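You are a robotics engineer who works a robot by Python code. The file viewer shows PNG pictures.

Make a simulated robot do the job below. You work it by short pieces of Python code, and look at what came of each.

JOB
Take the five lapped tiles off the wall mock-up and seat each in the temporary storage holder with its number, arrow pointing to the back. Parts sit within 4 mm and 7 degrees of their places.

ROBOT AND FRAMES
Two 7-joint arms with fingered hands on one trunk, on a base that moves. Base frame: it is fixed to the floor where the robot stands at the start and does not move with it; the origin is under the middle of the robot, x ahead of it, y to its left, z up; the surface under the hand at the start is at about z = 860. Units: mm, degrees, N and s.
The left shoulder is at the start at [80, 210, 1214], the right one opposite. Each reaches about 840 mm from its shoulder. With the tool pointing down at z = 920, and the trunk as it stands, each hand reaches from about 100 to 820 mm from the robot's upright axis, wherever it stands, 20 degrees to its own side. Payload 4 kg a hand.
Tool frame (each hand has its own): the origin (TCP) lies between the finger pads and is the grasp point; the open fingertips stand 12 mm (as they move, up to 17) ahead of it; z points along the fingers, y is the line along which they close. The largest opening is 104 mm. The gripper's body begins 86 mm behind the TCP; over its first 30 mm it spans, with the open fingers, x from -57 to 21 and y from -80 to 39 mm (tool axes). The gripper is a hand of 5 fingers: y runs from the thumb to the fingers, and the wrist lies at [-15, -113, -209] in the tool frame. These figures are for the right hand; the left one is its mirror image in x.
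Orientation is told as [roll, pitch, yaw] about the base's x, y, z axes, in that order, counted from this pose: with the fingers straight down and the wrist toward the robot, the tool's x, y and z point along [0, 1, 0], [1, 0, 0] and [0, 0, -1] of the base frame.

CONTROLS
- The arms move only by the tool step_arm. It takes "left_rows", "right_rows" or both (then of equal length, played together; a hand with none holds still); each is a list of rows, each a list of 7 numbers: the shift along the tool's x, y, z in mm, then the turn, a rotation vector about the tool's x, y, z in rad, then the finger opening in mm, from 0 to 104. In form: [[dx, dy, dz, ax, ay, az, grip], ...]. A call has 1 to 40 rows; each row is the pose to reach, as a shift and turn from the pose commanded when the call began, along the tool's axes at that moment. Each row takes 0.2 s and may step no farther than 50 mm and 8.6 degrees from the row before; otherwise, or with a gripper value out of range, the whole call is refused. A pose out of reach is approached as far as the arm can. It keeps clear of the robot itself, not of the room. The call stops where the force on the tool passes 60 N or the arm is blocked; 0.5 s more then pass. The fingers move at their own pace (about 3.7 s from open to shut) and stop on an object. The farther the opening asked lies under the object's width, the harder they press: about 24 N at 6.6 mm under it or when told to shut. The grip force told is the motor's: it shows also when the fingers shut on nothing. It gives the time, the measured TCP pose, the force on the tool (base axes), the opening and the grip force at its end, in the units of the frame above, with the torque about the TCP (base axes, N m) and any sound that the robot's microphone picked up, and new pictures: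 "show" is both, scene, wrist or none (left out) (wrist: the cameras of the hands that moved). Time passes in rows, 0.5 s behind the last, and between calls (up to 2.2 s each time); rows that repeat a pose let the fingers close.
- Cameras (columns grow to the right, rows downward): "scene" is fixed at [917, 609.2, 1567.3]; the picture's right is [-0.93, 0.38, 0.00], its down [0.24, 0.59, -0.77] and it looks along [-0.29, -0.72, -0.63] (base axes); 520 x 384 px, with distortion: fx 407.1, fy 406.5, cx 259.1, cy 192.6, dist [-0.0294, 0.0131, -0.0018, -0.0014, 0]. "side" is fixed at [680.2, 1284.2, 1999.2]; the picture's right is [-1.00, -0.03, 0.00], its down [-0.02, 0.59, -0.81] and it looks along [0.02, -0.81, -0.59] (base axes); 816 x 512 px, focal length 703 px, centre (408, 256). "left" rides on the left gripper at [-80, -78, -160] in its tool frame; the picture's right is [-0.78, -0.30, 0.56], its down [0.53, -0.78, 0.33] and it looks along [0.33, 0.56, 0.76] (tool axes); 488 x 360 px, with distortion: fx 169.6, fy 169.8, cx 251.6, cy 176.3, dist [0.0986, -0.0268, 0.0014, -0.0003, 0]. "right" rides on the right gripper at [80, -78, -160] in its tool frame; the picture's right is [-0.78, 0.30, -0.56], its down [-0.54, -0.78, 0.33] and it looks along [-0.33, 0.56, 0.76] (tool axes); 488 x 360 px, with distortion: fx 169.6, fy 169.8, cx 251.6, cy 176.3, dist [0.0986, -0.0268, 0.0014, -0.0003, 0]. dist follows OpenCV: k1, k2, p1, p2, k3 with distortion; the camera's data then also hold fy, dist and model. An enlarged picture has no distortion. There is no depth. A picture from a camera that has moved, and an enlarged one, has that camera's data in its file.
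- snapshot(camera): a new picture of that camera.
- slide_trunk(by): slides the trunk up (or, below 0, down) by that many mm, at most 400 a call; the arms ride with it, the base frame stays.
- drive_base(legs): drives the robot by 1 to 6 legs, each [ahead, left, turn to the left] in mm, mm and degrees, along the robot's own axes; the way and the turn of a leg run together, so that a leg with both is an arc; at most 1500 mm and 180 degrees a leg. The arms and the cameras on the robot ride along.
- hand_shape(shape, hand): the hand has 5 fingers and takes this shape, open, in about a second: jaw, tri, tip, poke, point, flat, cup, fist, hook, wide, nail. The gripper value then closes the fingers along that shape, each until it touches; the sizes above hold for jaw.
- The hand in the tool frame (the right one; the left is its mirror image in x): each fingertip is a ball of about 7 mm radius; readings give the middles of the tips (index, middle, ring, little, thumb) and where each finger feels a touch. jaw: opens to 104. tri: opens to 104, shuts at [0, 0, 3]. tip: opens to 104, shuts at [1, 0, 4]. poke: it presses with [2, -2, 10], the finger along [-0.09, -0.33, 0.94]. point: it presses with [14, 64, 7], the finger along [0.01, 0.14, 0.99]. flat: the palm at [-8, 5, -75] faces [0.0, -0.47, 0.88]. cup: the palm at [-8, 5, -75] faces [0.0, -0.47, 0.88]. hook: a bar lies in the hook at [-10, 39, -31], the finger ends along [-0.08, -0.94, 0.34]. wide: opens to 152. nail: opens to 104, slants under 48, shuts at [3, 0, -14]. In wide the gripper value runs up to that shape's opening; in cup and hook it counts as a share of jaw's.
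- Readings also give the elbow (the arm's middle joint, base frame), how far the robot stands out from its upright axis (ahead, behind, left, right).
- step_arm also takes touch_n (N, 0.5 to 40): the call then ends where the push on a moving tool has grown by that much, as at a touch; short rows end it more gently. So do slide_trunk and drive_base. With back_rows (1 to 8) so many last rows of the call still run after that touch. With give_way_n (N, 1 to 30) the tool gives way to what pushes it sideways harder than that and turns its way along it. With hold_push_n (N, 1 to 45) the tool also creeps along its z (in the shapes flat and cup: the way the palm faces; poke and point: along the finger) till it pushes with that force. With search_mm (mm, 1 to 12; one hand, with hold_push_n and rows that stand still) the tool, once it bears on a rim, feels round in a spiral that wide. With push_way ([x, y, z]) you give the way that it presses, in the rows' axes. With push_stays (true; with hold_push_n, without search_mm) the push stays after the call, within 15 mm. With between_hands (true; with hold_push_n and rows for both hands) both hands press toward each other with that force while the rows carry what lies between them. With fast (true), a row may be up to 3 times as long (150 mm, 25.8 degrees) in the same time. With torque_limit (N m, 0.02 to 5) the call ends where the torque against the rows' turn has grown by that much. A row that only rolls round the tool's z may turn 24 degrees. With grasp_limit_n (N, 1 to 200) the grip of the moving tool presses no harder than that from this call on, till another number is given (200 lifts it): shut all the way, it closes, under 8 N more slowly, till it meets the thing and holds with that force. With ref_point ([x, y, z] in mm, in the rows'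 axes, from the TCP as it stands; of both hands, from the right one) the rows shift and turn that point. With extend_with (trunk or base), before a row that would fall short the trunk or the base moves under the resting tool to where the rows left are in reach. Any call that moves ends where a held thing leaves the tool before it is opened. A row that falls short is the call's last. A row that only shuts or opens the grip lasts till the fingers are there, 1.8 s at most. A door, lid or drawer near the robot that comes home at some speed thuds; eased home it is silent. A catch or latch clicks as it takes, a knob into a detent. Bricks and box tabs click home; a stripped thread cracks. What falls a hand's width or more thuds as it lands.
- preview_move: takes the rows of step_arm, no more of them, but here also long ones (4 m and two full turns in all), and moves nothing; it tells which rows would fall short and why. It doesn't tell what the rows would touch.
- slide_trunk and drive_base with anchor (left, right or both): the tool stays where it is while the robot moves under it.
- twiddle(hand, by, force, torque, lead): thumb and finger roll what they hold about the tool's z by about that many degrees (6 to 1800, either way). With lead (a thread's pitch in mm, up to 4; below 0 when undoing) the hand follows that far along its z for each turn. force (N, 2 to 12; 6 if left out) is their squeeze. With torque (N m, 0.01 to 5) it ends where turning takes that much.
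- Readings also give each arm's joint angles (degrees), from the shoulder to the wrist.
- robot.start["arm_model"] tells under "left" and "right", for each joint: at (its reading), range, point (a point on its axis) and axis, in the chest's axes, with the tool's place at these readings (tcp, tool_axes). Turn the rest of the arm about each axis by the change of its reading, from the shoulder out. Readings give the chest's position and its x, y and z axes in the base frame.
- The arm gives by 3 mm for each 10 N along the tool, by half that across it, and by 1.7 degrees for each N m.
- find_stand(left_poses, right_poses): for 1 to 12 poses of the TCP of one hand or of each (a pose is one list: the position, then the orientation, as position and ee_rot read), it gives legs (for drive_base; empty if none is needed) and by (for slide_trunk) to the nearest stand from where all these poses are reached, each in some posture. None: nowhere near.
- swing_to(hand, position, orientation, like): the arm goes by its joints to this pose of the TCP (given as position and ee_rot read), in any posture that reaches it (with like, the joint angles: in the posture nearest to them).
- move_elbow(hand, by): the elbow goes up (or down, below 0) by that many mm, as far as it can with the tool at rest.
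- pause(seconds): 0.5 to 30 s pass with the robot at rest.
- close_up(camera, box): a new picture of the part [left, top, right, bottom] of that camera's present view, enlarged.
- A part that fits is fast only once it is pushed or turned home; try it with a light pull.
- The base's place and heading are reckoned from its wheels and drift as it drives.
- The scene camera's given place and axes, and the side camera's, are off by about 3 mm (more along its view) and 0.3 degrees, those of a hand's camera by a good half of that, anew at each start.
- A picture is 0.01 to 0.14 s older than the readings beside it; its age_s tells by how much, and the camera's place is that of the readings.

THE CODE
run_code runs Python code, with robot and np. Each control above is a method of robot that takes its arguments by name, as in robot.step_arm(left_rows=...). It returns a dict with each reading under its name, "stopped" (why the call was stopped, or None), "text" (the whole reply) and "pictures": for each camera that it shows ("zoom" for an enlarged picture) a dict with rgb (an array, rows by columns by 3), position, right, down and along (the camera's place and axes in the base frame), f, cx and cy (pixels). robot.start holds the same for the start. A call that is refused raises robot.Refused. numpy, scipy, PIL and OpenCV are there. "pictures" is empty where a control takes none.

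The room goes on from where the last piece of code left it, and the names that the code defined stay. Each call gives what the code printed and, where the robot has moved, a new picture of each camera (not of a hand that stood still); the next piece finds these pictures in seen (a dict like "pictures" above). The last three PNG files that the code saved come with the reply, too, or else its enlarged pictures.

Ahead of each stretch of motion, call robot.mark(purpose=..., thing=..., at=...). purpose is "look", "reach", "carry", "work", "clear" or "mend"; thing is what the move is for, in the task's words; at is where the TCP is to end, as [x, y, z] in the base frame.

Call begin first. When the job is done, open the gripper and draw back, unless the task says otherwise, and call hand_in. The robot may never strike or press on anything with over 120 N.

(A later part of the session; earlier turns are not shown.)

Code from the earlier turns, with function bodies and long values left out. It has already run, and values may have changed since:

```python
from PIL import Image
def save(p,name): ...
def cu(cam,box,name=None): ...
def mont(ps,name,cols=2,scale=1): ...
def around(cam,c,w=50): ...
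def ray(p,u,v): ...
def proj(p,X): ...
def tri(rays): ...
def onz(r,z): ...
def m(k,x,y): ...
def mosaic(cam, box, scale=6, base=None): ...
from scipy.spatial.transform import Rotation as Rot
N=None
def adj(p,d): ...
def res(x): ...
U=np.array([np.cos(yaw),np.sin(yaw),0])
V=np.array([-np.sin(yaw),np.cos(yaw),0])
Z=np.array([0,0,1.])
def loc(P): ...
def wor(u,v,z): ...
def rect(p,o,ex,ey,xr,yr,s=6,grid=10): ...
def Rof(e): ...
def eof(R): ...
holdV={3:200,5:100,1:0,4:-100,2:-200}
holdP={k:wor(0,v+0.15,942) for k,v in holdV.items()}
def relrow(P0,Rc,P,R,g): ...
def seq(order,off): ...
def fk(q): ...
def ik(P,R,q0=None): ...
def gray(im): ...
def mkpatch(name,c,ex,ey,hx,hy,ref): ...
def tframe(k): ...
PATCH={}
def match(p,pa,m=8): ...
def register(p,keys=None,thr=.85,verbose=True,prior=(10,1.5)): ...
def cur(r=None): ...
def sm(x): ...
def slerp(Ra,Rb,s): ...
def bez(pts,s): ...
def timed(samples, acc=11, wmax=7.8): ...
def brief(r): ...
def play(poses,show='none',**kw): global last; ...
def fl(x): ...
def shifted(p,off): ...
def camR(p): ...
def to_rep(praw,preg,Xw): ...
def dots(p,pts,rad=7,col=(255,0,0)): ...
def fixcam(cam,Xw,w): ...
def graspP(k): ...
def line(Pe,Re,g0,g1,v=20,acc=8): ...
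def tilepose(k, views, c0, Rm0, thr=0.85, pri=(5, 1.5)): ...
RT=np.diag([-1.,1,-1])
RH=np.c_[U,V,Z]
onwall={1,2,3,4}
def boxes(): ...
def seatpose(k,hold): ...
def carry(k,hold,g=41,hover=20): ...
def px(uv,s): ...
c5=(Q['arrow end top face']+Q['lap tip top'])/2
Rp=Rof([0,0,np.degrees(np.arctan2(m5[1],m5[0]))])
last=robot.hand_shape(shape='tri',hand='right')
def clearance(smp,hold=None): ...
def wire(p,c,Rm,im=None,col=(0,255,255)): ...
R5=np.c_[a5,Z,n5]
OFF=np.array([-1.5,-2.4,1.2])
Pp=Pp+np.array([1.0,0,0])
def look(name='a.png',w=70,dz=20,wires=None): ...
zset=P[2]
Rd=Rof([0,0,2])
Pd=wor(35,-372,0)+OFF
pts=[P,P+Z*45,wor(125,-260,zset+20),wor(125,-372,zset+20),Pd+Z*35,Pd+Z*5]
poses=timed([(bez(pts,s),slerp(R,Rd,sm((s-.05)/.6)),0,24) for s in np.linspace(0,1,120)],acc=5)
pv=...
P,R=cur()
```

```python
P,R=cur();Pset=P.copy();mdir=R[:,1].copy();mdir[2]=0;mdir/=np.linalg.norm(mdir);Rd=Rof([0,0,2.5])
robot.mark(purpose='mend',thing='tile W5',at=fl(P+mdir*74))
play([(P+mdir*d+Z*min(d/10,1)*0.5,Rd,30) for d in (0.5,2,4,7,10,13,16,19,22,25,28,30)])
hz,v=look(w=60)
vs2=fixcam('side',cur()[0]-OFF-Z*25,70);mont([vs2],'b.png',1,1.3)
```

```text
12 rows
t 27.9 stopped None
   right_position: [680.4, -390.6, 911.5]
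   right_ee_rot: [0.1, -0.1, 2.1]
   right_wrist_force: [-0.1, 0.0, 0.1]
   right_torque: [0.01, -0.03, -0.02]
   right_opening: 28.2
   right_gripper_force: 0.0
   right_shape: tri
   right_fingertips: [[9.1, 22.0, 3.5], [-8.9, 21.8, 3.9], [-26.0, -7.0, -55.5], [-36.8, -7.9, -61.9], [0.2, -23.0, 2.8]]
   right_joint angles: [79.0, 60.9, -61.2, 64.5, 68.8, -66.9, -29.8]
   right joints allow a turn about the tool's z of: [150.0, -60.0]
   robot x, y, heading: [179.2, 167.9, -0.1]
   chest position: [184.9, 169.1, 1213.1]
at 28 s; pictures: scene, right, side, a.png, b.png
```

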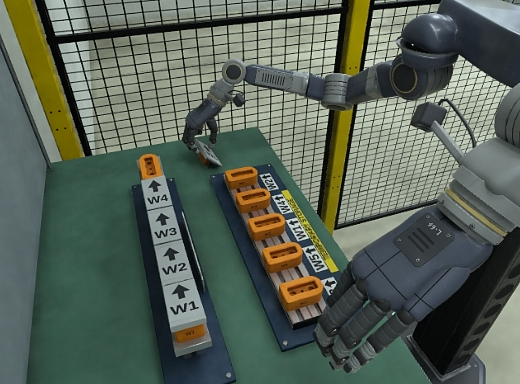

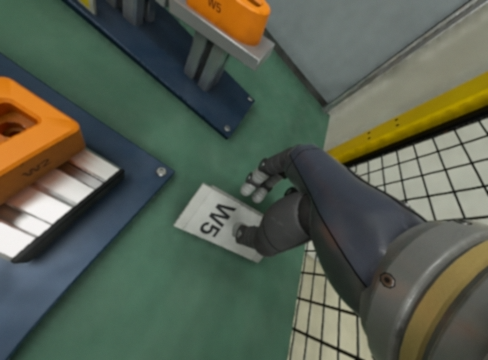

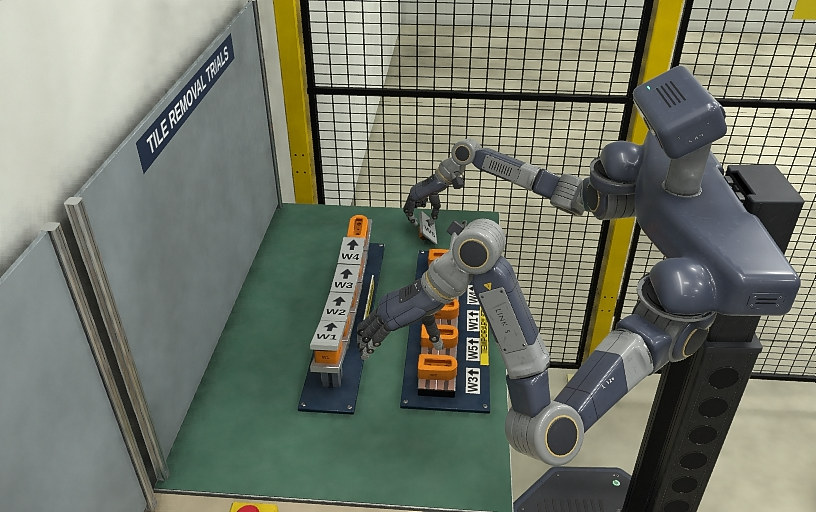

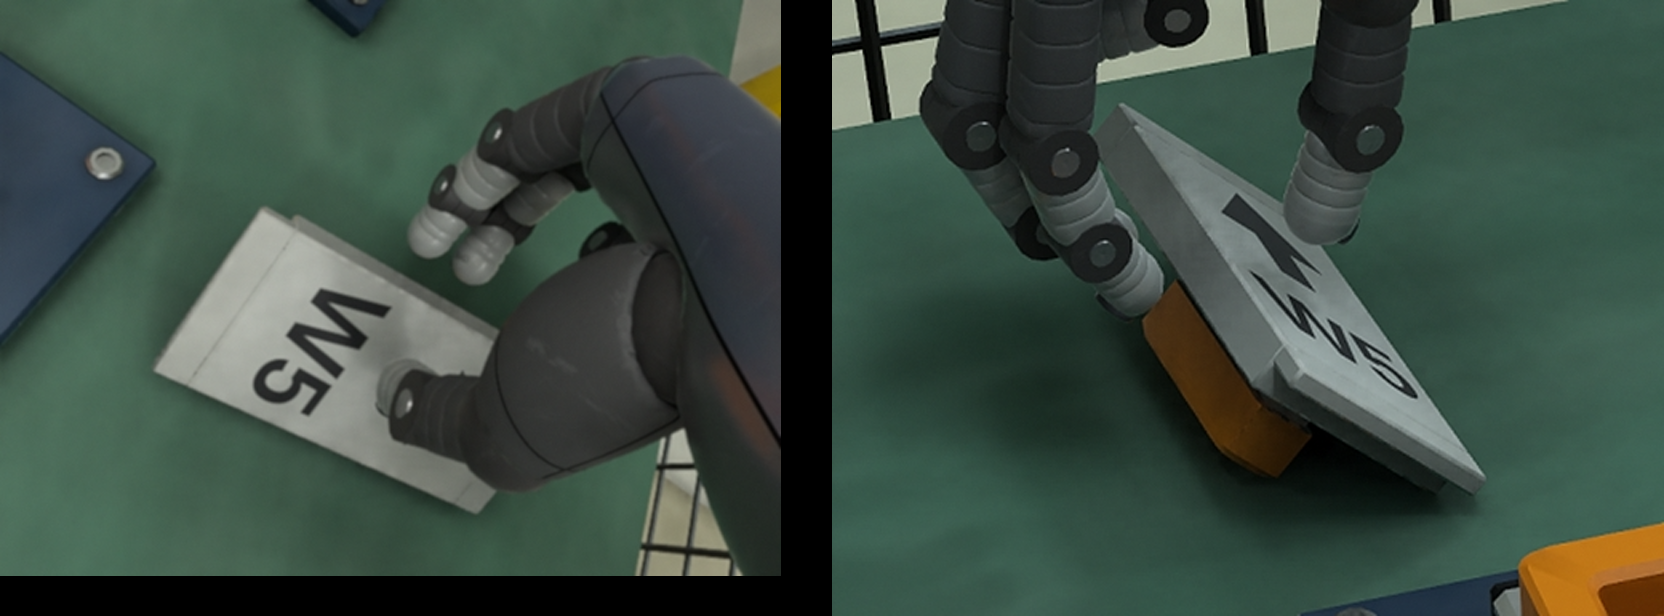

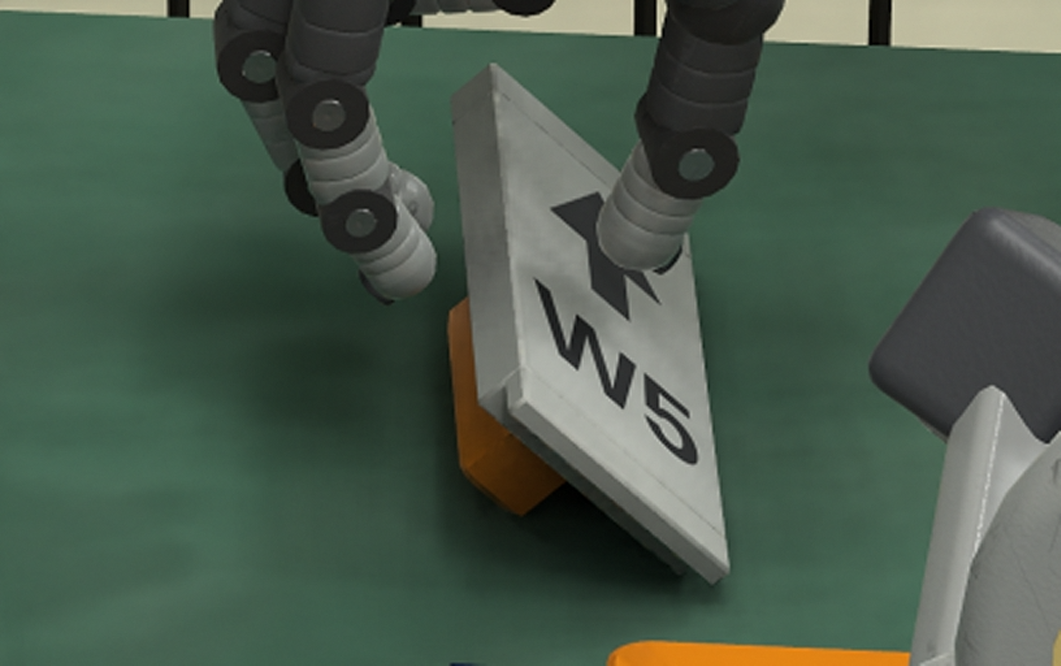

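```python
hq=shifted(hz,OFF)
W=[(hq,1.6),(v,1.6),(vs2,1.3)]
pts={'hi near':[(264,208),(1300-832,375),(523,404)],'lo near':[(155,369),(1485-832,477),(729,573)],'hi far':[N,(1122-832,103),(493,63)],'thumb':[(401,386),(1321-832,207),(637,230)]}
Q={}
for k,vv in pts.items():
    Q[k],e=tri([ray(w,*px(uv,s)) for (w,s),uv in zip(W,vv) if uv]);print(k,Q[k],e)
P,R=cur();th=P+R@np.array([0,-23,2.8])-OFF;print('thumb model',th)
piv=onz(ray(v,*px((1276-832,476),1.6)),861.2);piv2=onz(ray(vs2,*px((524,515),1.3)),861.2);print(piv,piv2)
hf=onz(ray(vs2,*px((493,63),1.3)),Q['hi near'][2]);aa=hf-Q['hi near'];print(aa,np.degrees(np.arctan2(aa[0],-aa[1])))
aa/=np.linalg.norm(aa);mm=np.cross(Z,aa);print('thumb rel pivot',(th-piv2)@mm,th[2]-861.2,(Q['thumb']-piv2)@mm,Q['thumb'][2]-861.2,'hi corner',(Q['hi near']-piv2)@mm,Q['hi near'][2]-861.2,'along',(th-Q['hi near'])@aa)
```

```text
hi near [ 680.86 -332.75  907.05] [0.52, 0.15, 0.37]
lo near [ 641.68 -335.94  868.06] [0.22, 0.48, 0.51]
hi far [ 687.25 -445.11  909.51] [0.07, 0.07]
thumb [ 659.02 -388.86  908.71] [0.57, 0.49, 0.74]
thumb model [ 658.92 -389.04  907.46]
[ 680.4  -363.26  861.2 ] [ 680.05 -363.06  861.2 ]
[   6.4  -116.14    0.  ] 3.154225994005738
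thumb rel pivot -22.52607943843137 46.25986597686335 -22.41611949954251 47.51447608022784 hi corner 2.476254568688139 45.85056148272838 along 54.99672001115652
at 28 s; pictures: none, as the robot has not moved
```

```python
P,R=cur()
xs=[-19,-14,-10,-6,-2,2,6,9,12,15,17.5,20,22]
hs=np.interp(xs,[-22.5,-9,0,8,14,20,24],[46.8,45.5,47,46.5,45.2,43,42.5])
play([(P+mm*(x+22.5)+Z*(h-46.8),Rd,30) for x,h in zip(xs,hs)],touch_n=8)
hz,v=look(w=60)
vs2=fixcam('side',cur()[0]-OFF-Z*25,70);mont([vs2],'b.png',1,1.3)
```

```text
13 rows
t 30.8 stopped None
   right_position: [724.9, -389.4, 908.1]
   right_ee_rot: [-0.4, 0.1, 2.6]
   right_wrist_force: [-0.7, -0.5, -1.3]
   right_torque: [0.01, -0.01, -0.01]
   right_opening: 28.2
   right_gripper_force: 0.0
   right_shape: tri
   right_fingertips: [[9.1, 22.0, 3.5], [-8.9, 21.8, 3.9], [-26.0, -7.0, -55.5], [-36.8, -7.9, -61.9], [0.2, -23.0, 2.8]]
   right_joint angles: [70.2, 63.8, -59.5, 55.1, 68.8, -64.1, -30.5]
   right joints allow a turn about the tool's z of: [130.0, -40.0]
   robot x, y, heading: [179.2, 167.9, -0.1]
   chest position: [185.0, 169.1, 1213.1]
at 31 s; pictures: scene, right, side, a.png, b.png
```

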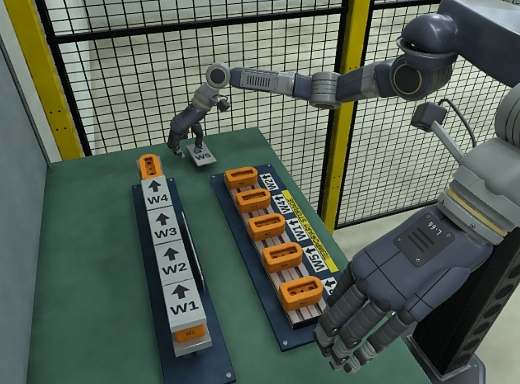

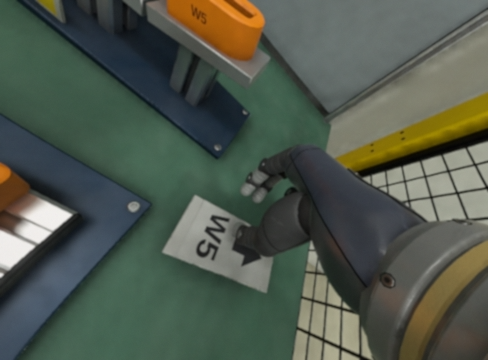

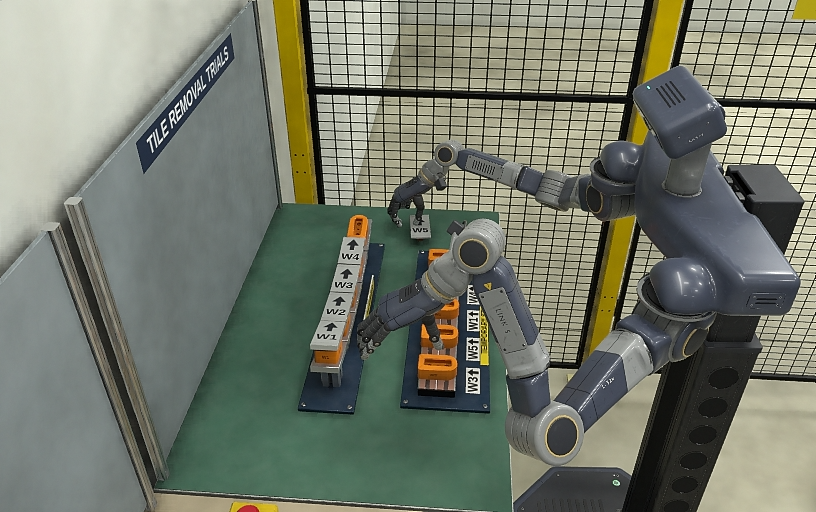

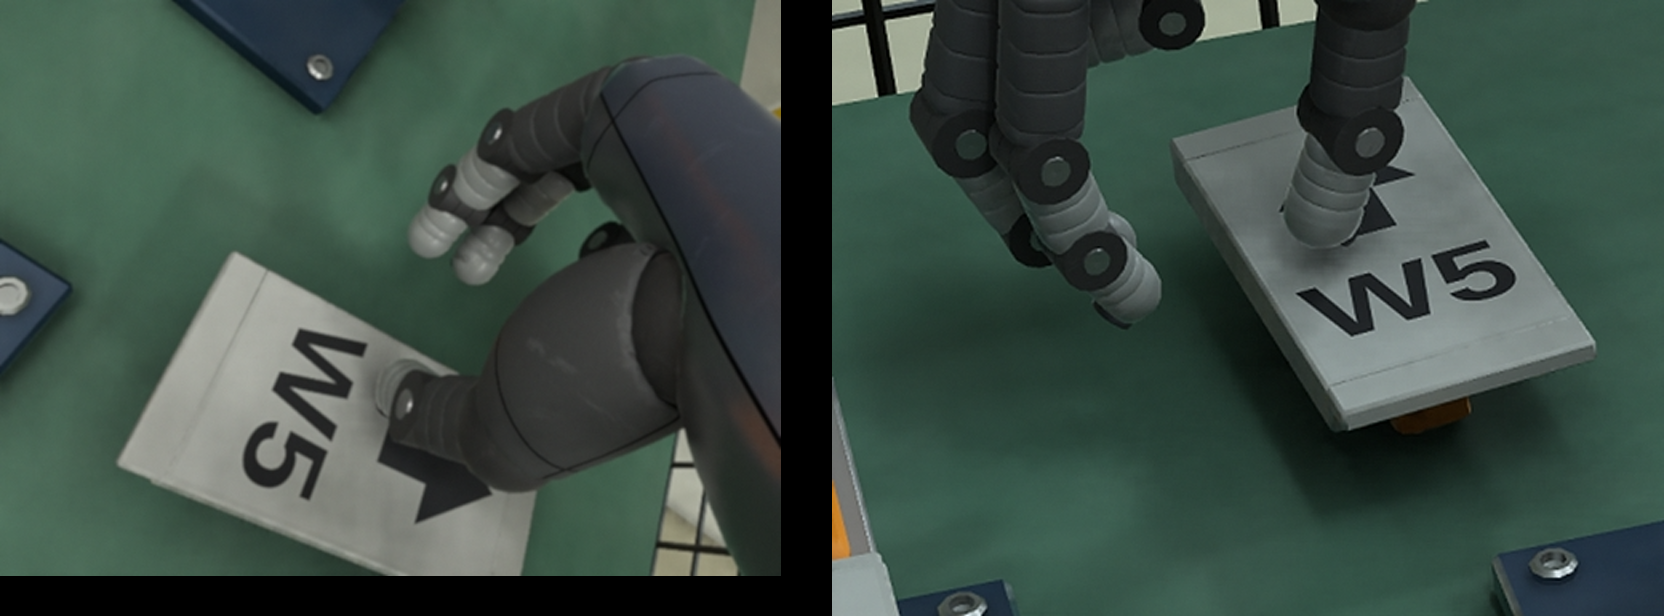

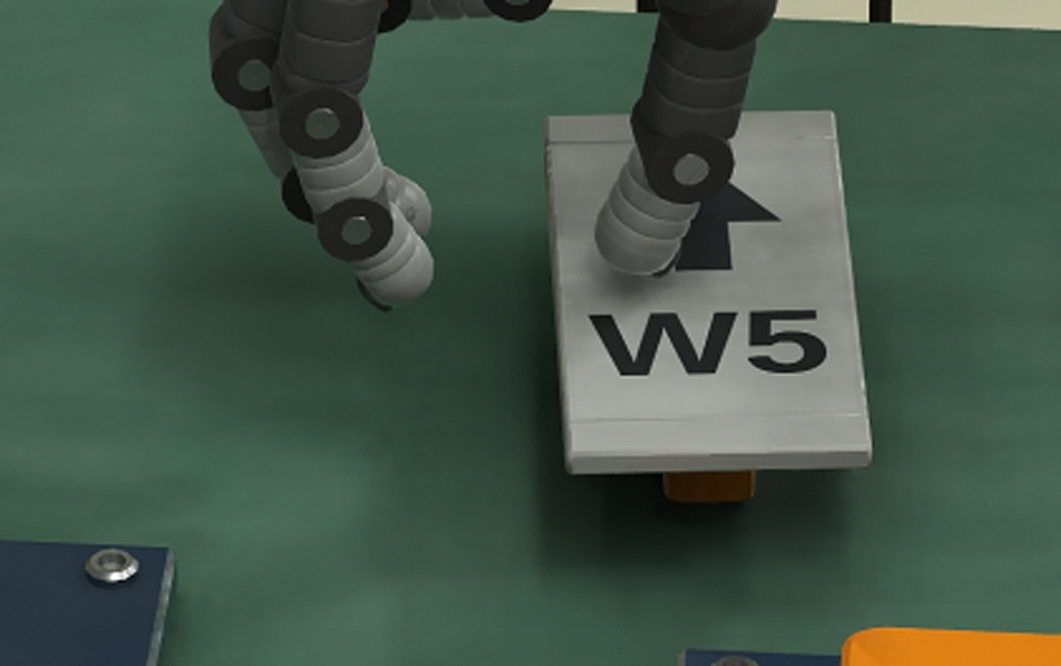

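```python
hq=shifted(hz,OFF)
W=[(hq,1.6),(v,1.6),(vs2,1.3)]
pts={'bn':[(235,252),(1345-832,414),(568,454)],'fn':[(119,461),(1595-832,345),(872,449)],'bf':[N,(1172-832,140),(546,116)],'ff':[N,(1408-832,77),(834,111)]}
Q={}
for k,vv in pts.items():
    Q[k],e=tri([ray(w,*px(uv,s)) for (w,s),uv in zip(W,vv) if uv]);print(k,Q[k],e)
zt=894.0
Qz={k:np.mean([onz(ray(w,*px(uv,s)),zt) for (w,s),uv in list(zip(W,vv))[1:]],0) for k,vv in pts.items()};print(Qz)
cb=np.mean(list(Qz.values()),0);ab=Qz['bf']+Qz['ff']-Qz['bn']-Qz['fn'];ab/=np.linalg.norm(ab);bb=np.cross(Z,ab)
Rb=np.c_[ab,bb,Z];Rg=Rb@RT;print(cb,eof(Rg))
Pg=cb+OFF-3.5*Z+1.0*bb
P,R=cur();Pe=Pg+Z*22
robot.mark(purpose='mend',thing='tile W5',at=fl(Pg))
play(timed([(bez([P,P+Z*8,Pe+Z*4,Pe],s),slerp(R,Rg,s),72,8) for s in np.linspace(0,1,40)],acc=3))
P,R=cur();hz=cu('right',[160,130,310,280]);v=fixcam('scene',P-OFF-Z*10,60);vs2=fixcam('side',P-OFF-Z*10,70)
tips=[P+R@np.array(last['right_fingertips'][i]) for i in(0,1,4)]
mont([wire(hz,cb+OFF,Rb,dots(hz,tips))]+[wire(w,cb,Rb,dots(w,[t-OFF for t in tips])) for w in(v,vs2)],'a.png',2,1.2)
```

```text
bn [ 715.32 -330.78  892.79] [0.24, 0.24, 0.39]
fn [ 659.8  -333.95  893.19] [0.42, 0.59, 0.18]
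bf [ 722.35 -446.47  892.42] [0.33, 0.33]
ff [ 666.88 -451.81  891.84] [0.32, 0.32]
{'bn': array([ 715.62, -329.15,  894.  ]), 'fn': array([ 660.13, -332.93,  894.  ]), 'bf': array([ 722.59, -444.01,  894.  ]), 'ff': array([ 667.24, -448.42,  894.  ])}
[ 691.4  -388.63  894.  ] [0.  0.  3.5]
8 rows
t 32.9 stopped None
   right_position: [691.5, -390.4, 912.6]
   right_ee_rot: [0.1, 0.0, 3.6]
   right_wrist_force: [0.0, 0.0, 0.1]
   right_torque: [-0.01, 0.02, 0.0]
   right_opening: 74.6
   right_gripper_force: 0.1
   right_shape: tri
   right_fingertips: [[9.3, 43.5, 5.0], [-9.4, 42.8, 4.2], [-26.0, -7.0, -55.5], [-36.8, -7.9, -61.9], [-0.3, -44.2, 3.0]]
   right_joint angles: [76.8, 62.2, -60.8, 61.8, 70.2, -66.9, -31.6]
   right joints allow a turn about the tool's z of: [150.0, -50.0]
   robot x, y, heading: [179.2, 167.9, -0.1]
   chest position: [184.9, 169.1, 1212.9]
at 33 s; pictures: scene, right, side, a.png
```

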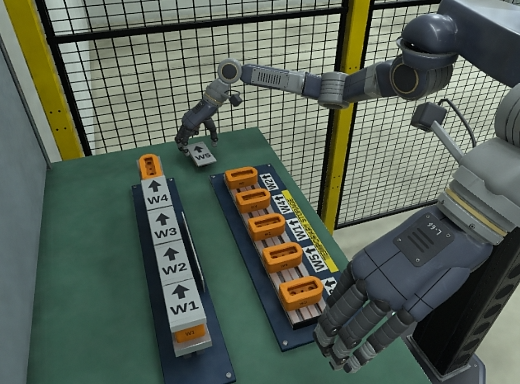

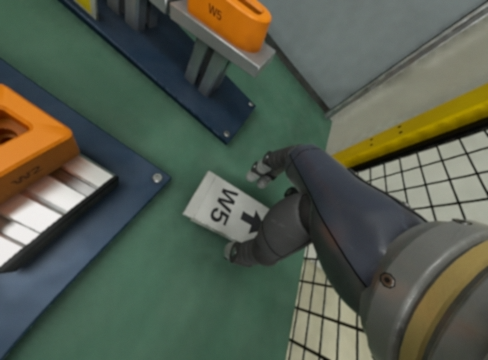

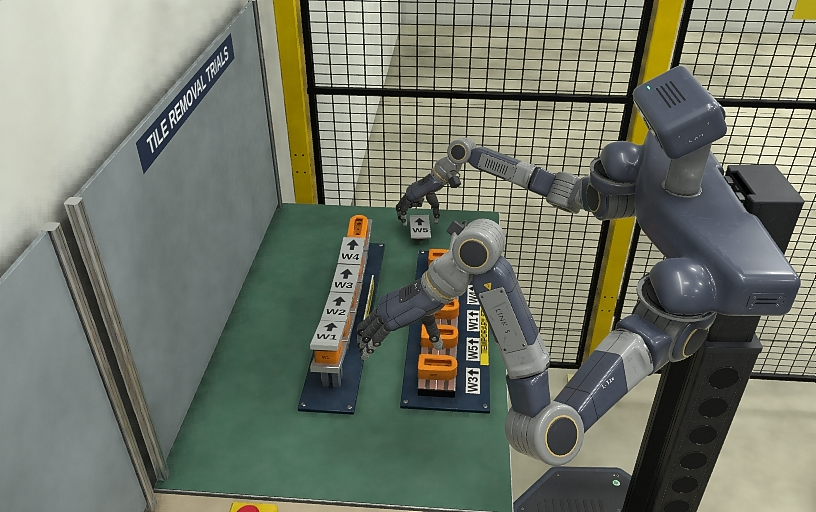

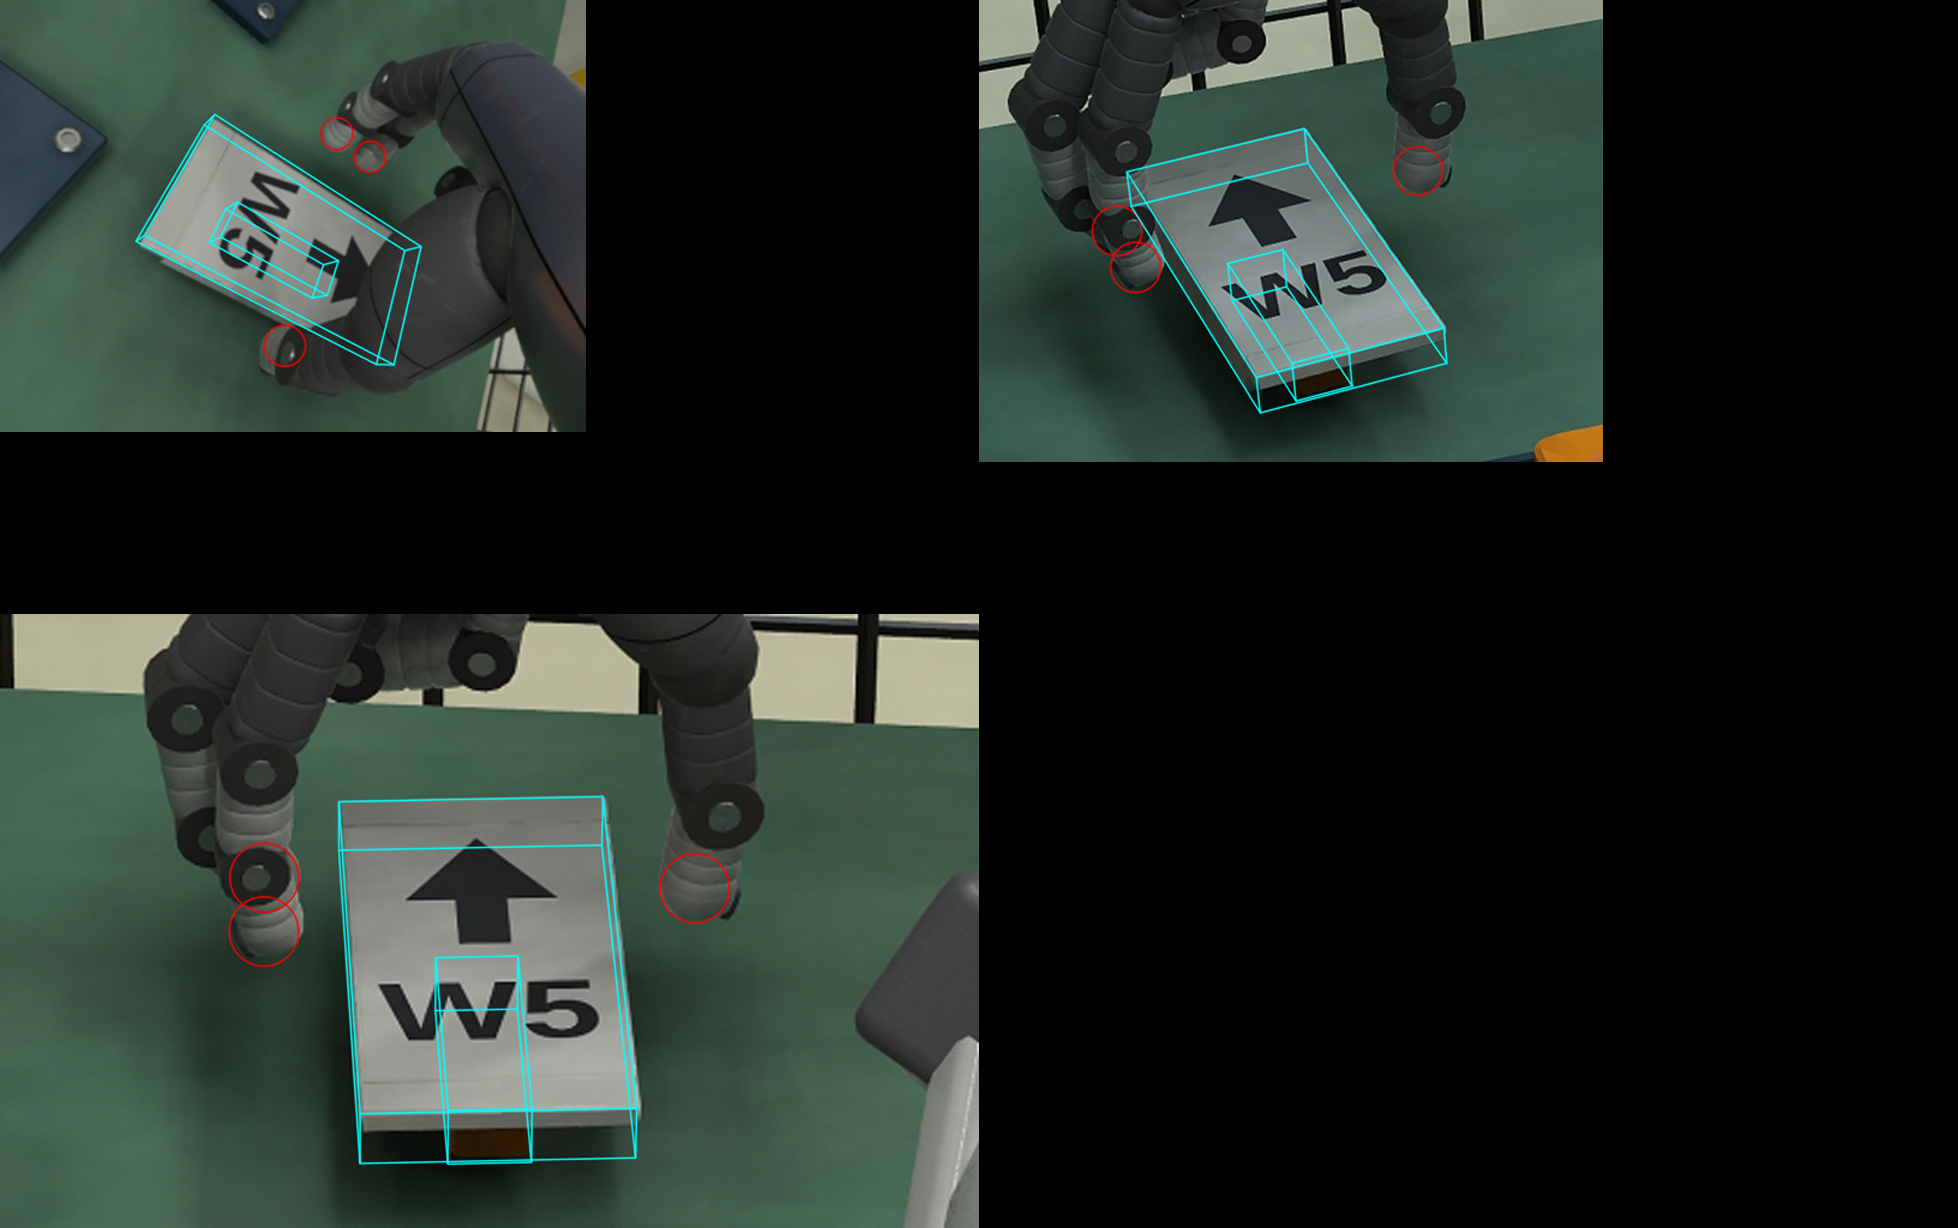

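```python
Pg=Pg+np.array([0,-1.0,-0.6])
play(line(Pg,Rg,68,68,v=12,acc=5)+[(Pg,Rg,0)],grasp_limit_n=10)
def views(dz=5):
    P,R=cur();return shifted(cu('right',[165,130,305,275]),OFF),fixcam('scene',P-OFF-Z*dz,75),fixcam('side',P-OFF-Z*dz,80)
vg=views();mont(vg,'a.png',2,1.2)
def inhand(k,vs,pri=(3,1.5)):
    P,R=cur();cw,Rw=tilepose(k,vs,P-OFF+R@np.array([0,-1.5,-3.3]),R@RT,pri=pri)
    h=(R.T@(cw+OFF-P),R.T@Rw);print('in tool',h[0],np.degrees(Rot.from_matrix(h[1]@RT).as_rotvec()));return h,cw,Rw
hold,cw,Rw=inhand(5,vg)
```

```text
6 rows
t 36.2 stopped None
   right_position: [690.8, -391.6, 892.0]
   right_ee_rot: [0.1, 0.0, 3.6]
   right_wrist_force: [1.1, -0.5, 0.1]
   right_torque: [0.03, 0.02, -0.02]
   right_opening: 49.8
   right_gripper_force: 9.5
   right_shape: tri
   right_fingertips: [[9.6, 29.4, 4.3], [-9.3, 29.8, 3.7], [-24.5, -7.3, -61.9], [-36.3, -8.1, -67.0], [-0.7, -35.3, 2.5]]
   right_touch: [[9.6, 24.9, 3.8], [-9.2, 24.2, 4.7], -, -, [0.0, -31.0, 3.2]]
   right_joint angles: [76.4, 60.3, -60.9, 59.9, 69.7, -64.9, -33.7]
   right joints allow a turn about the tool's z of: [150.0, -50.0]
   robot x, y, heading: [179.2, 167.9, -0.1]
   chest position: [184.9, 169.1, 1212.9]
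used [(0, 0), (0, 1), (0, 3), (1, 0), (1, 1), (1, 2), (1, 3), (2, 0), (2, 1), (2, 2), (2, 3)] rms mm 0.64 d [ 1.26 -1.38 -0.3   0.74 -0.28  0.53]
in tool [-1.26 -2.88 -3.  ] [-0.74 -0.28 -0.53]
at 36 s; pictures: scene, right, side, a.png
```

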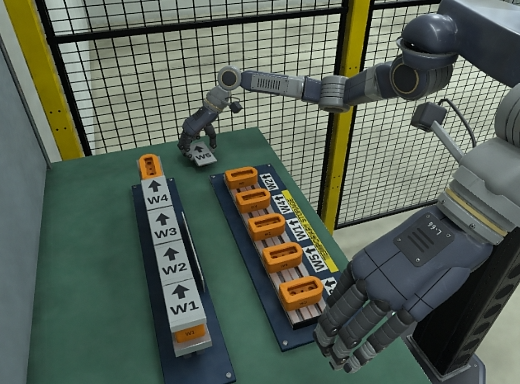

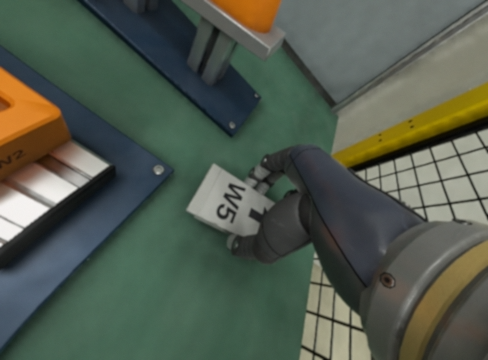

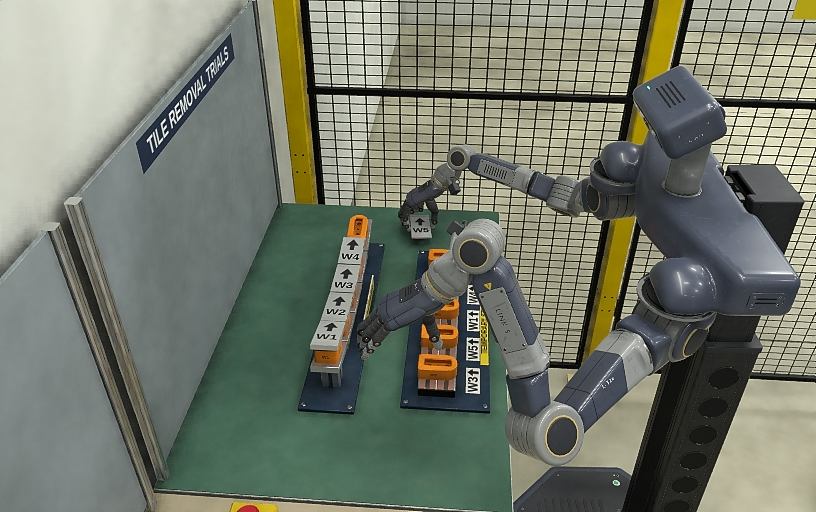

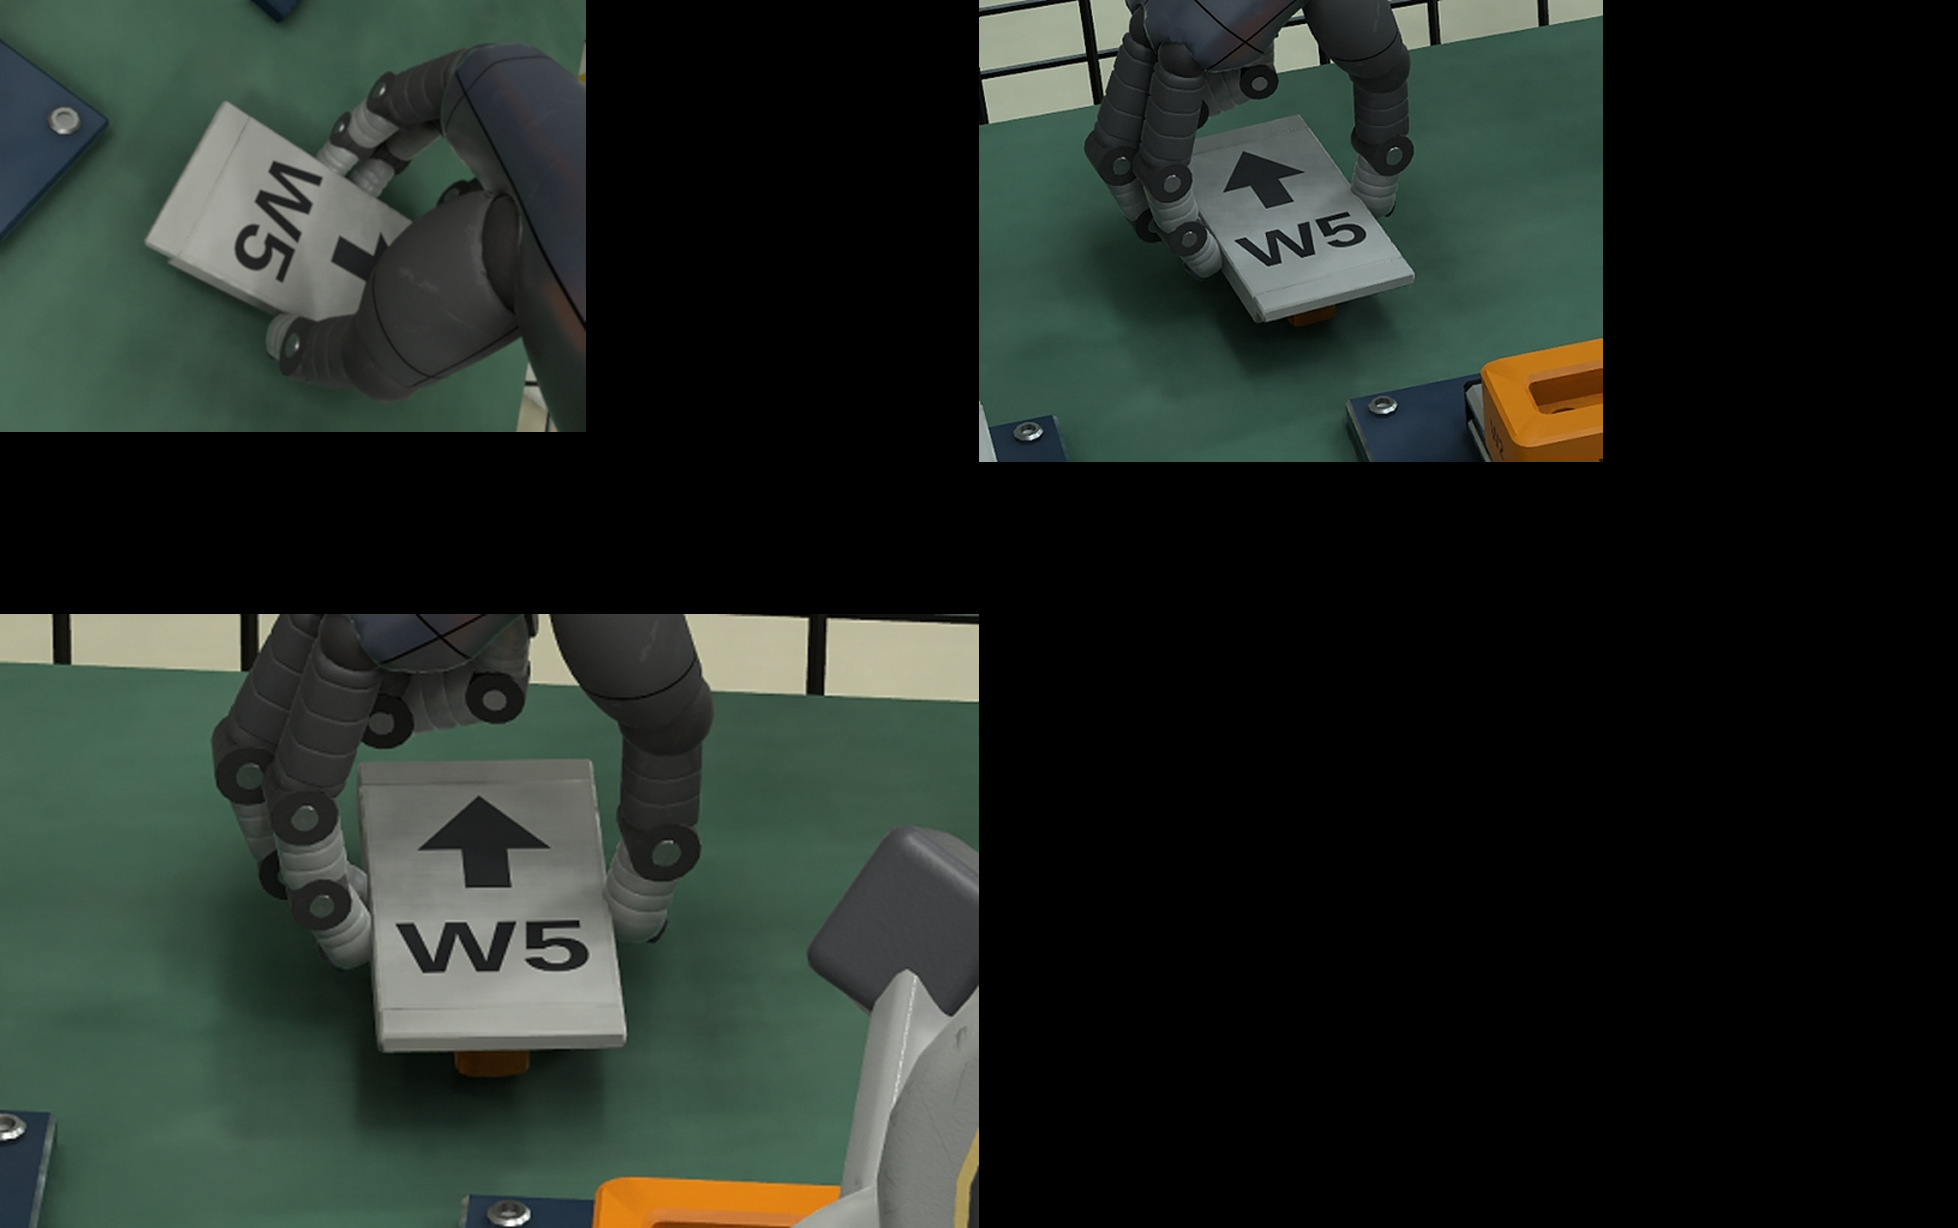

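```python
hold=(np.array([-1,-3.1,-3.]),RT.copy())
Ps,Rs=seatpose(5,hold);P,R=cur()
robot.mark(purpose='carry',thing='tile W5',at=fl(Ps))
Pe=wor(40,-315,968)+OFF;Re=Rof([0,0,25])
poses=timed([(bez([P,P+Z*50,Pe-V*35-Z*8,Pe],s),slerp(R,Re,sm((s-.15)/.85)),0,24) for s in np.linspace(0,1,80)],acc=5)
print(min(clearance(poses,hold)))
play(poses)
v2=views();h2,cw,Rw=inhand(5,v2)
mont([vg[0],v2[0],np.dstack([gray(vg[0]['rgb']),gray(v2[0]['rgb']),gray(v2[0]['rgb'])]).astype(np.uint8),v2[1]],'a.png',2,1.4)
```

```text
(48, 'H2')
12 rows
t 39.1 stopped None
   right_position: [656.9, -334.0, 970.5]
   right_ee_rot: [-0.3, 0.0, 24.8]
   right_wrist_force: [-0.6, 0.6, -0.9]
   right_torque: [0.02, -0.02, 0.03]
   right_opening: 49.1
   right_gripper_force: 10.6
   right_shape: tri
   right_fingertips: [[9.6, 29.4, 4.3], [-9.3, 29.8, 3.7], [-25.0, -4.8, -65.2], [-36.9, -6.1, -69.7], [-0.7, -35.3, 2.5]]
   right_touch: [[9.6, 24.9, 3.8], [-8.9, 24.8, 4.6], -, -, [-0.2, -31.1, 2.7]]
   right_joint angles: [80.4, 64.5, -58.6, 72.3, 80.3, -81.6, -43.8]
   right joints allow a turn about the tool's z of: [210.0, -80.0]
   robot x, y, heading: [179.2, 167.9, -0.1]
   chest position: [183.8, 169.0, 1213.3]
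used [(0, 0), (0, 1), (0, 3), (1, 0), (1, 1), (1, 3), (2, 0), (2, 1), (2, 2), (2, 3)] rms mm 0.28 d [ 0.64 -2.2  -1.77  0.44  0.93  0.15]
in tool [-0.64 -3.7  -1.53] [-0.44  0.93 -0.15]
at 39 s; pictures: scene, right, side, a.png
```

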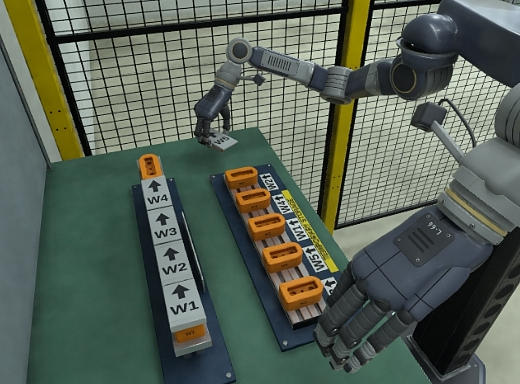

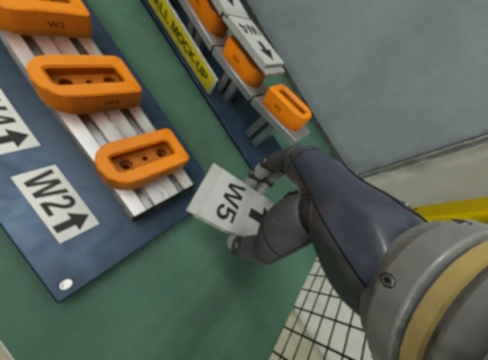

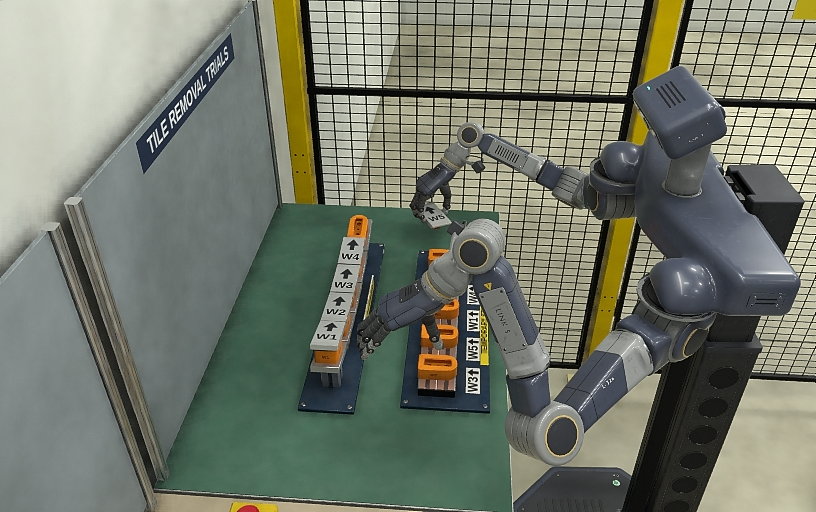

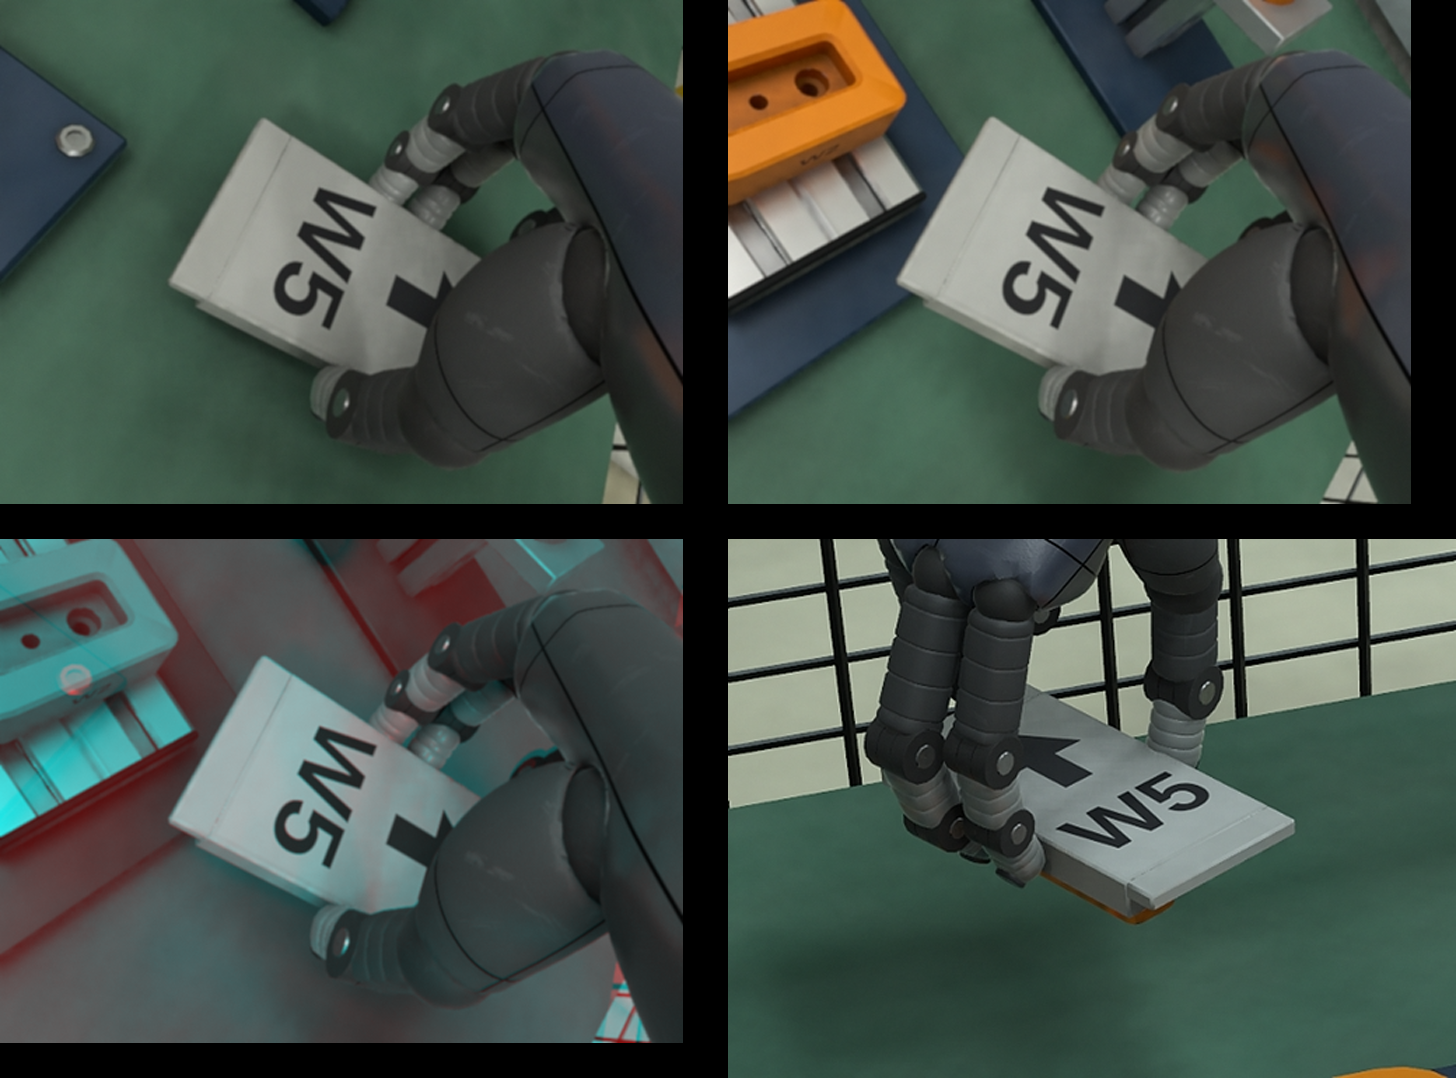

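```python
for k in holdP: holdP[k][2]=941.2
hold=(np.array([-0.8,-3.3,-2.5]),RT.copy())
Ps,Rs=seatpose(5,hold);P,R=cur();Pe=Ps+Z*19
poses=timed([(bez([P,P+V*120+Z*12-U*25,Pe-V*50+Z*22,Pe+Z*22,Pe],s),slerp(R,Rs,sm(s/.85)),0,30) for s in np.linspace(0,1,120)],acc=6)
print(clearance(poses,hold))
play(poses);print(Pe)
def foot_err(k,cw,Rw):
    f=cw-32.5*Rw[:,2];e=loc(f)-np.array([0,holdV[k]+0.15,908.6]);ang=np.degrees(Rot.from_matrix(RH.T@Rw).as_rotvec())
    print('foot off pocket floor (u,v,z)',e,'angles',ang);return e,ang
def hoverlook(k):
    P,R=cur();Mh=mosaic('right',[0,0,330,350],4);q=shifted(Mh,OFF)
    keys=[x for x in PATCH if x[0]=='L' or int(x[1]) in onwall]
    try: d,ob=register(q,keys,prior=(3,.3));qr=adj(q,d)
    except Exception as e: print('no reg',e);qr=q
    v=fixcam('scene',P-OFF-Z*25,95)
    h,cw,Rw=inhand(k,[qr,v],pri=(2,.7));foot_err(k,cw,Rw)
    Image.fromarray(wire(qr,cw,Rw)).save('b.png');mont([v,wire(v,cw,Rw)],'a.png',2,1.6)
    return cw,Rw,qr,v
cw,Rw,qr,v=hoverlook(5)
```

```text
[(47, 'H2'), (44, 'H2'), (41, 'H2'), (29, 'H2'), (22, 'H2'), (23, 'H2'), (24, 'H2'), (25, 'H2'), (26, 'H4'), (26, 'H4'), (26, 'H4'), (27, 'H1'), (26, 'H1'), (26, 'H1'), (25, 'H1'), (25, 'H1'), (22, 'H5'), (19, 'H5'), (15, 'H5'), (8, 'H5'), (6, 'H5')]
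21 rows
t 44.3 stopped None
   right_position: [636.7, 86.1, 960.8]
   right_ee_rot: [0.1, -0.2, 86.9]
   right_wrist_force: [-0.1, -0.2, -1.0]
   right_torque: [0.0, 0.01, -0.02]
   right_opening: 49.4
   right_gripper_force: 9.7
   right_shape: tri
   right_fingertips: [[9.6, 29.4, 4.3], [-9.3, 29.8, 3.7], [-24.5, -4.5, -65.0], [-36.9, -6.1, -69.7], [0.2, -35.8, 3.2]]
   right_touch: [[8.0, 25.3, 3.5], [-9.1, 25.3, 3.7], -, -, [0.7, -30.9, 2.8]]
   right_joint angles: [41.4, 61.7, -70.3, 92.8, 86.8, -81.4, -43.0]
   right joints allow a turn about the tool's z of: [110.0, -140.0]
   robot x, y, heading: [179.2, 167.9, -0.1]
   chest position: [184.8, 168.7, 1214.1]
[638.23  85.94 958.9 ]
[('L30', [2.200000047683716, -1.100000023841858]), ('L31', [2.200000047683716, -1.0]), ('L50', [2.200000047683716, -0.8999999761581421]), ('L51', [2.299999952316284, -0.8999999761581421]), ('L10', [2.5999999046325684, -0.5]), ('L11', [2.700000047683716, -0.4000000059604645])]
n 6 d [ 0.59  2.06 -0.78  0.1  -0.03 -0.17] rms 0.18
used [(0, 0), (0, 1), (0, 3), (1, 2)] rms mm 0.05 d [ 2.01  0.58 -0.5   0.17 -0.26 -0.43]
in tool [-2.01 -0.92 -2.8 ] [-0.17 -0.26  0.43]
foot off pocket floor (u,v,z) [-0.23  2.65 21.3 ] angles [ 0.37 -0.16 -0.44]
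at 44 s; pictures: scene, right, side, b.png, a.png
```

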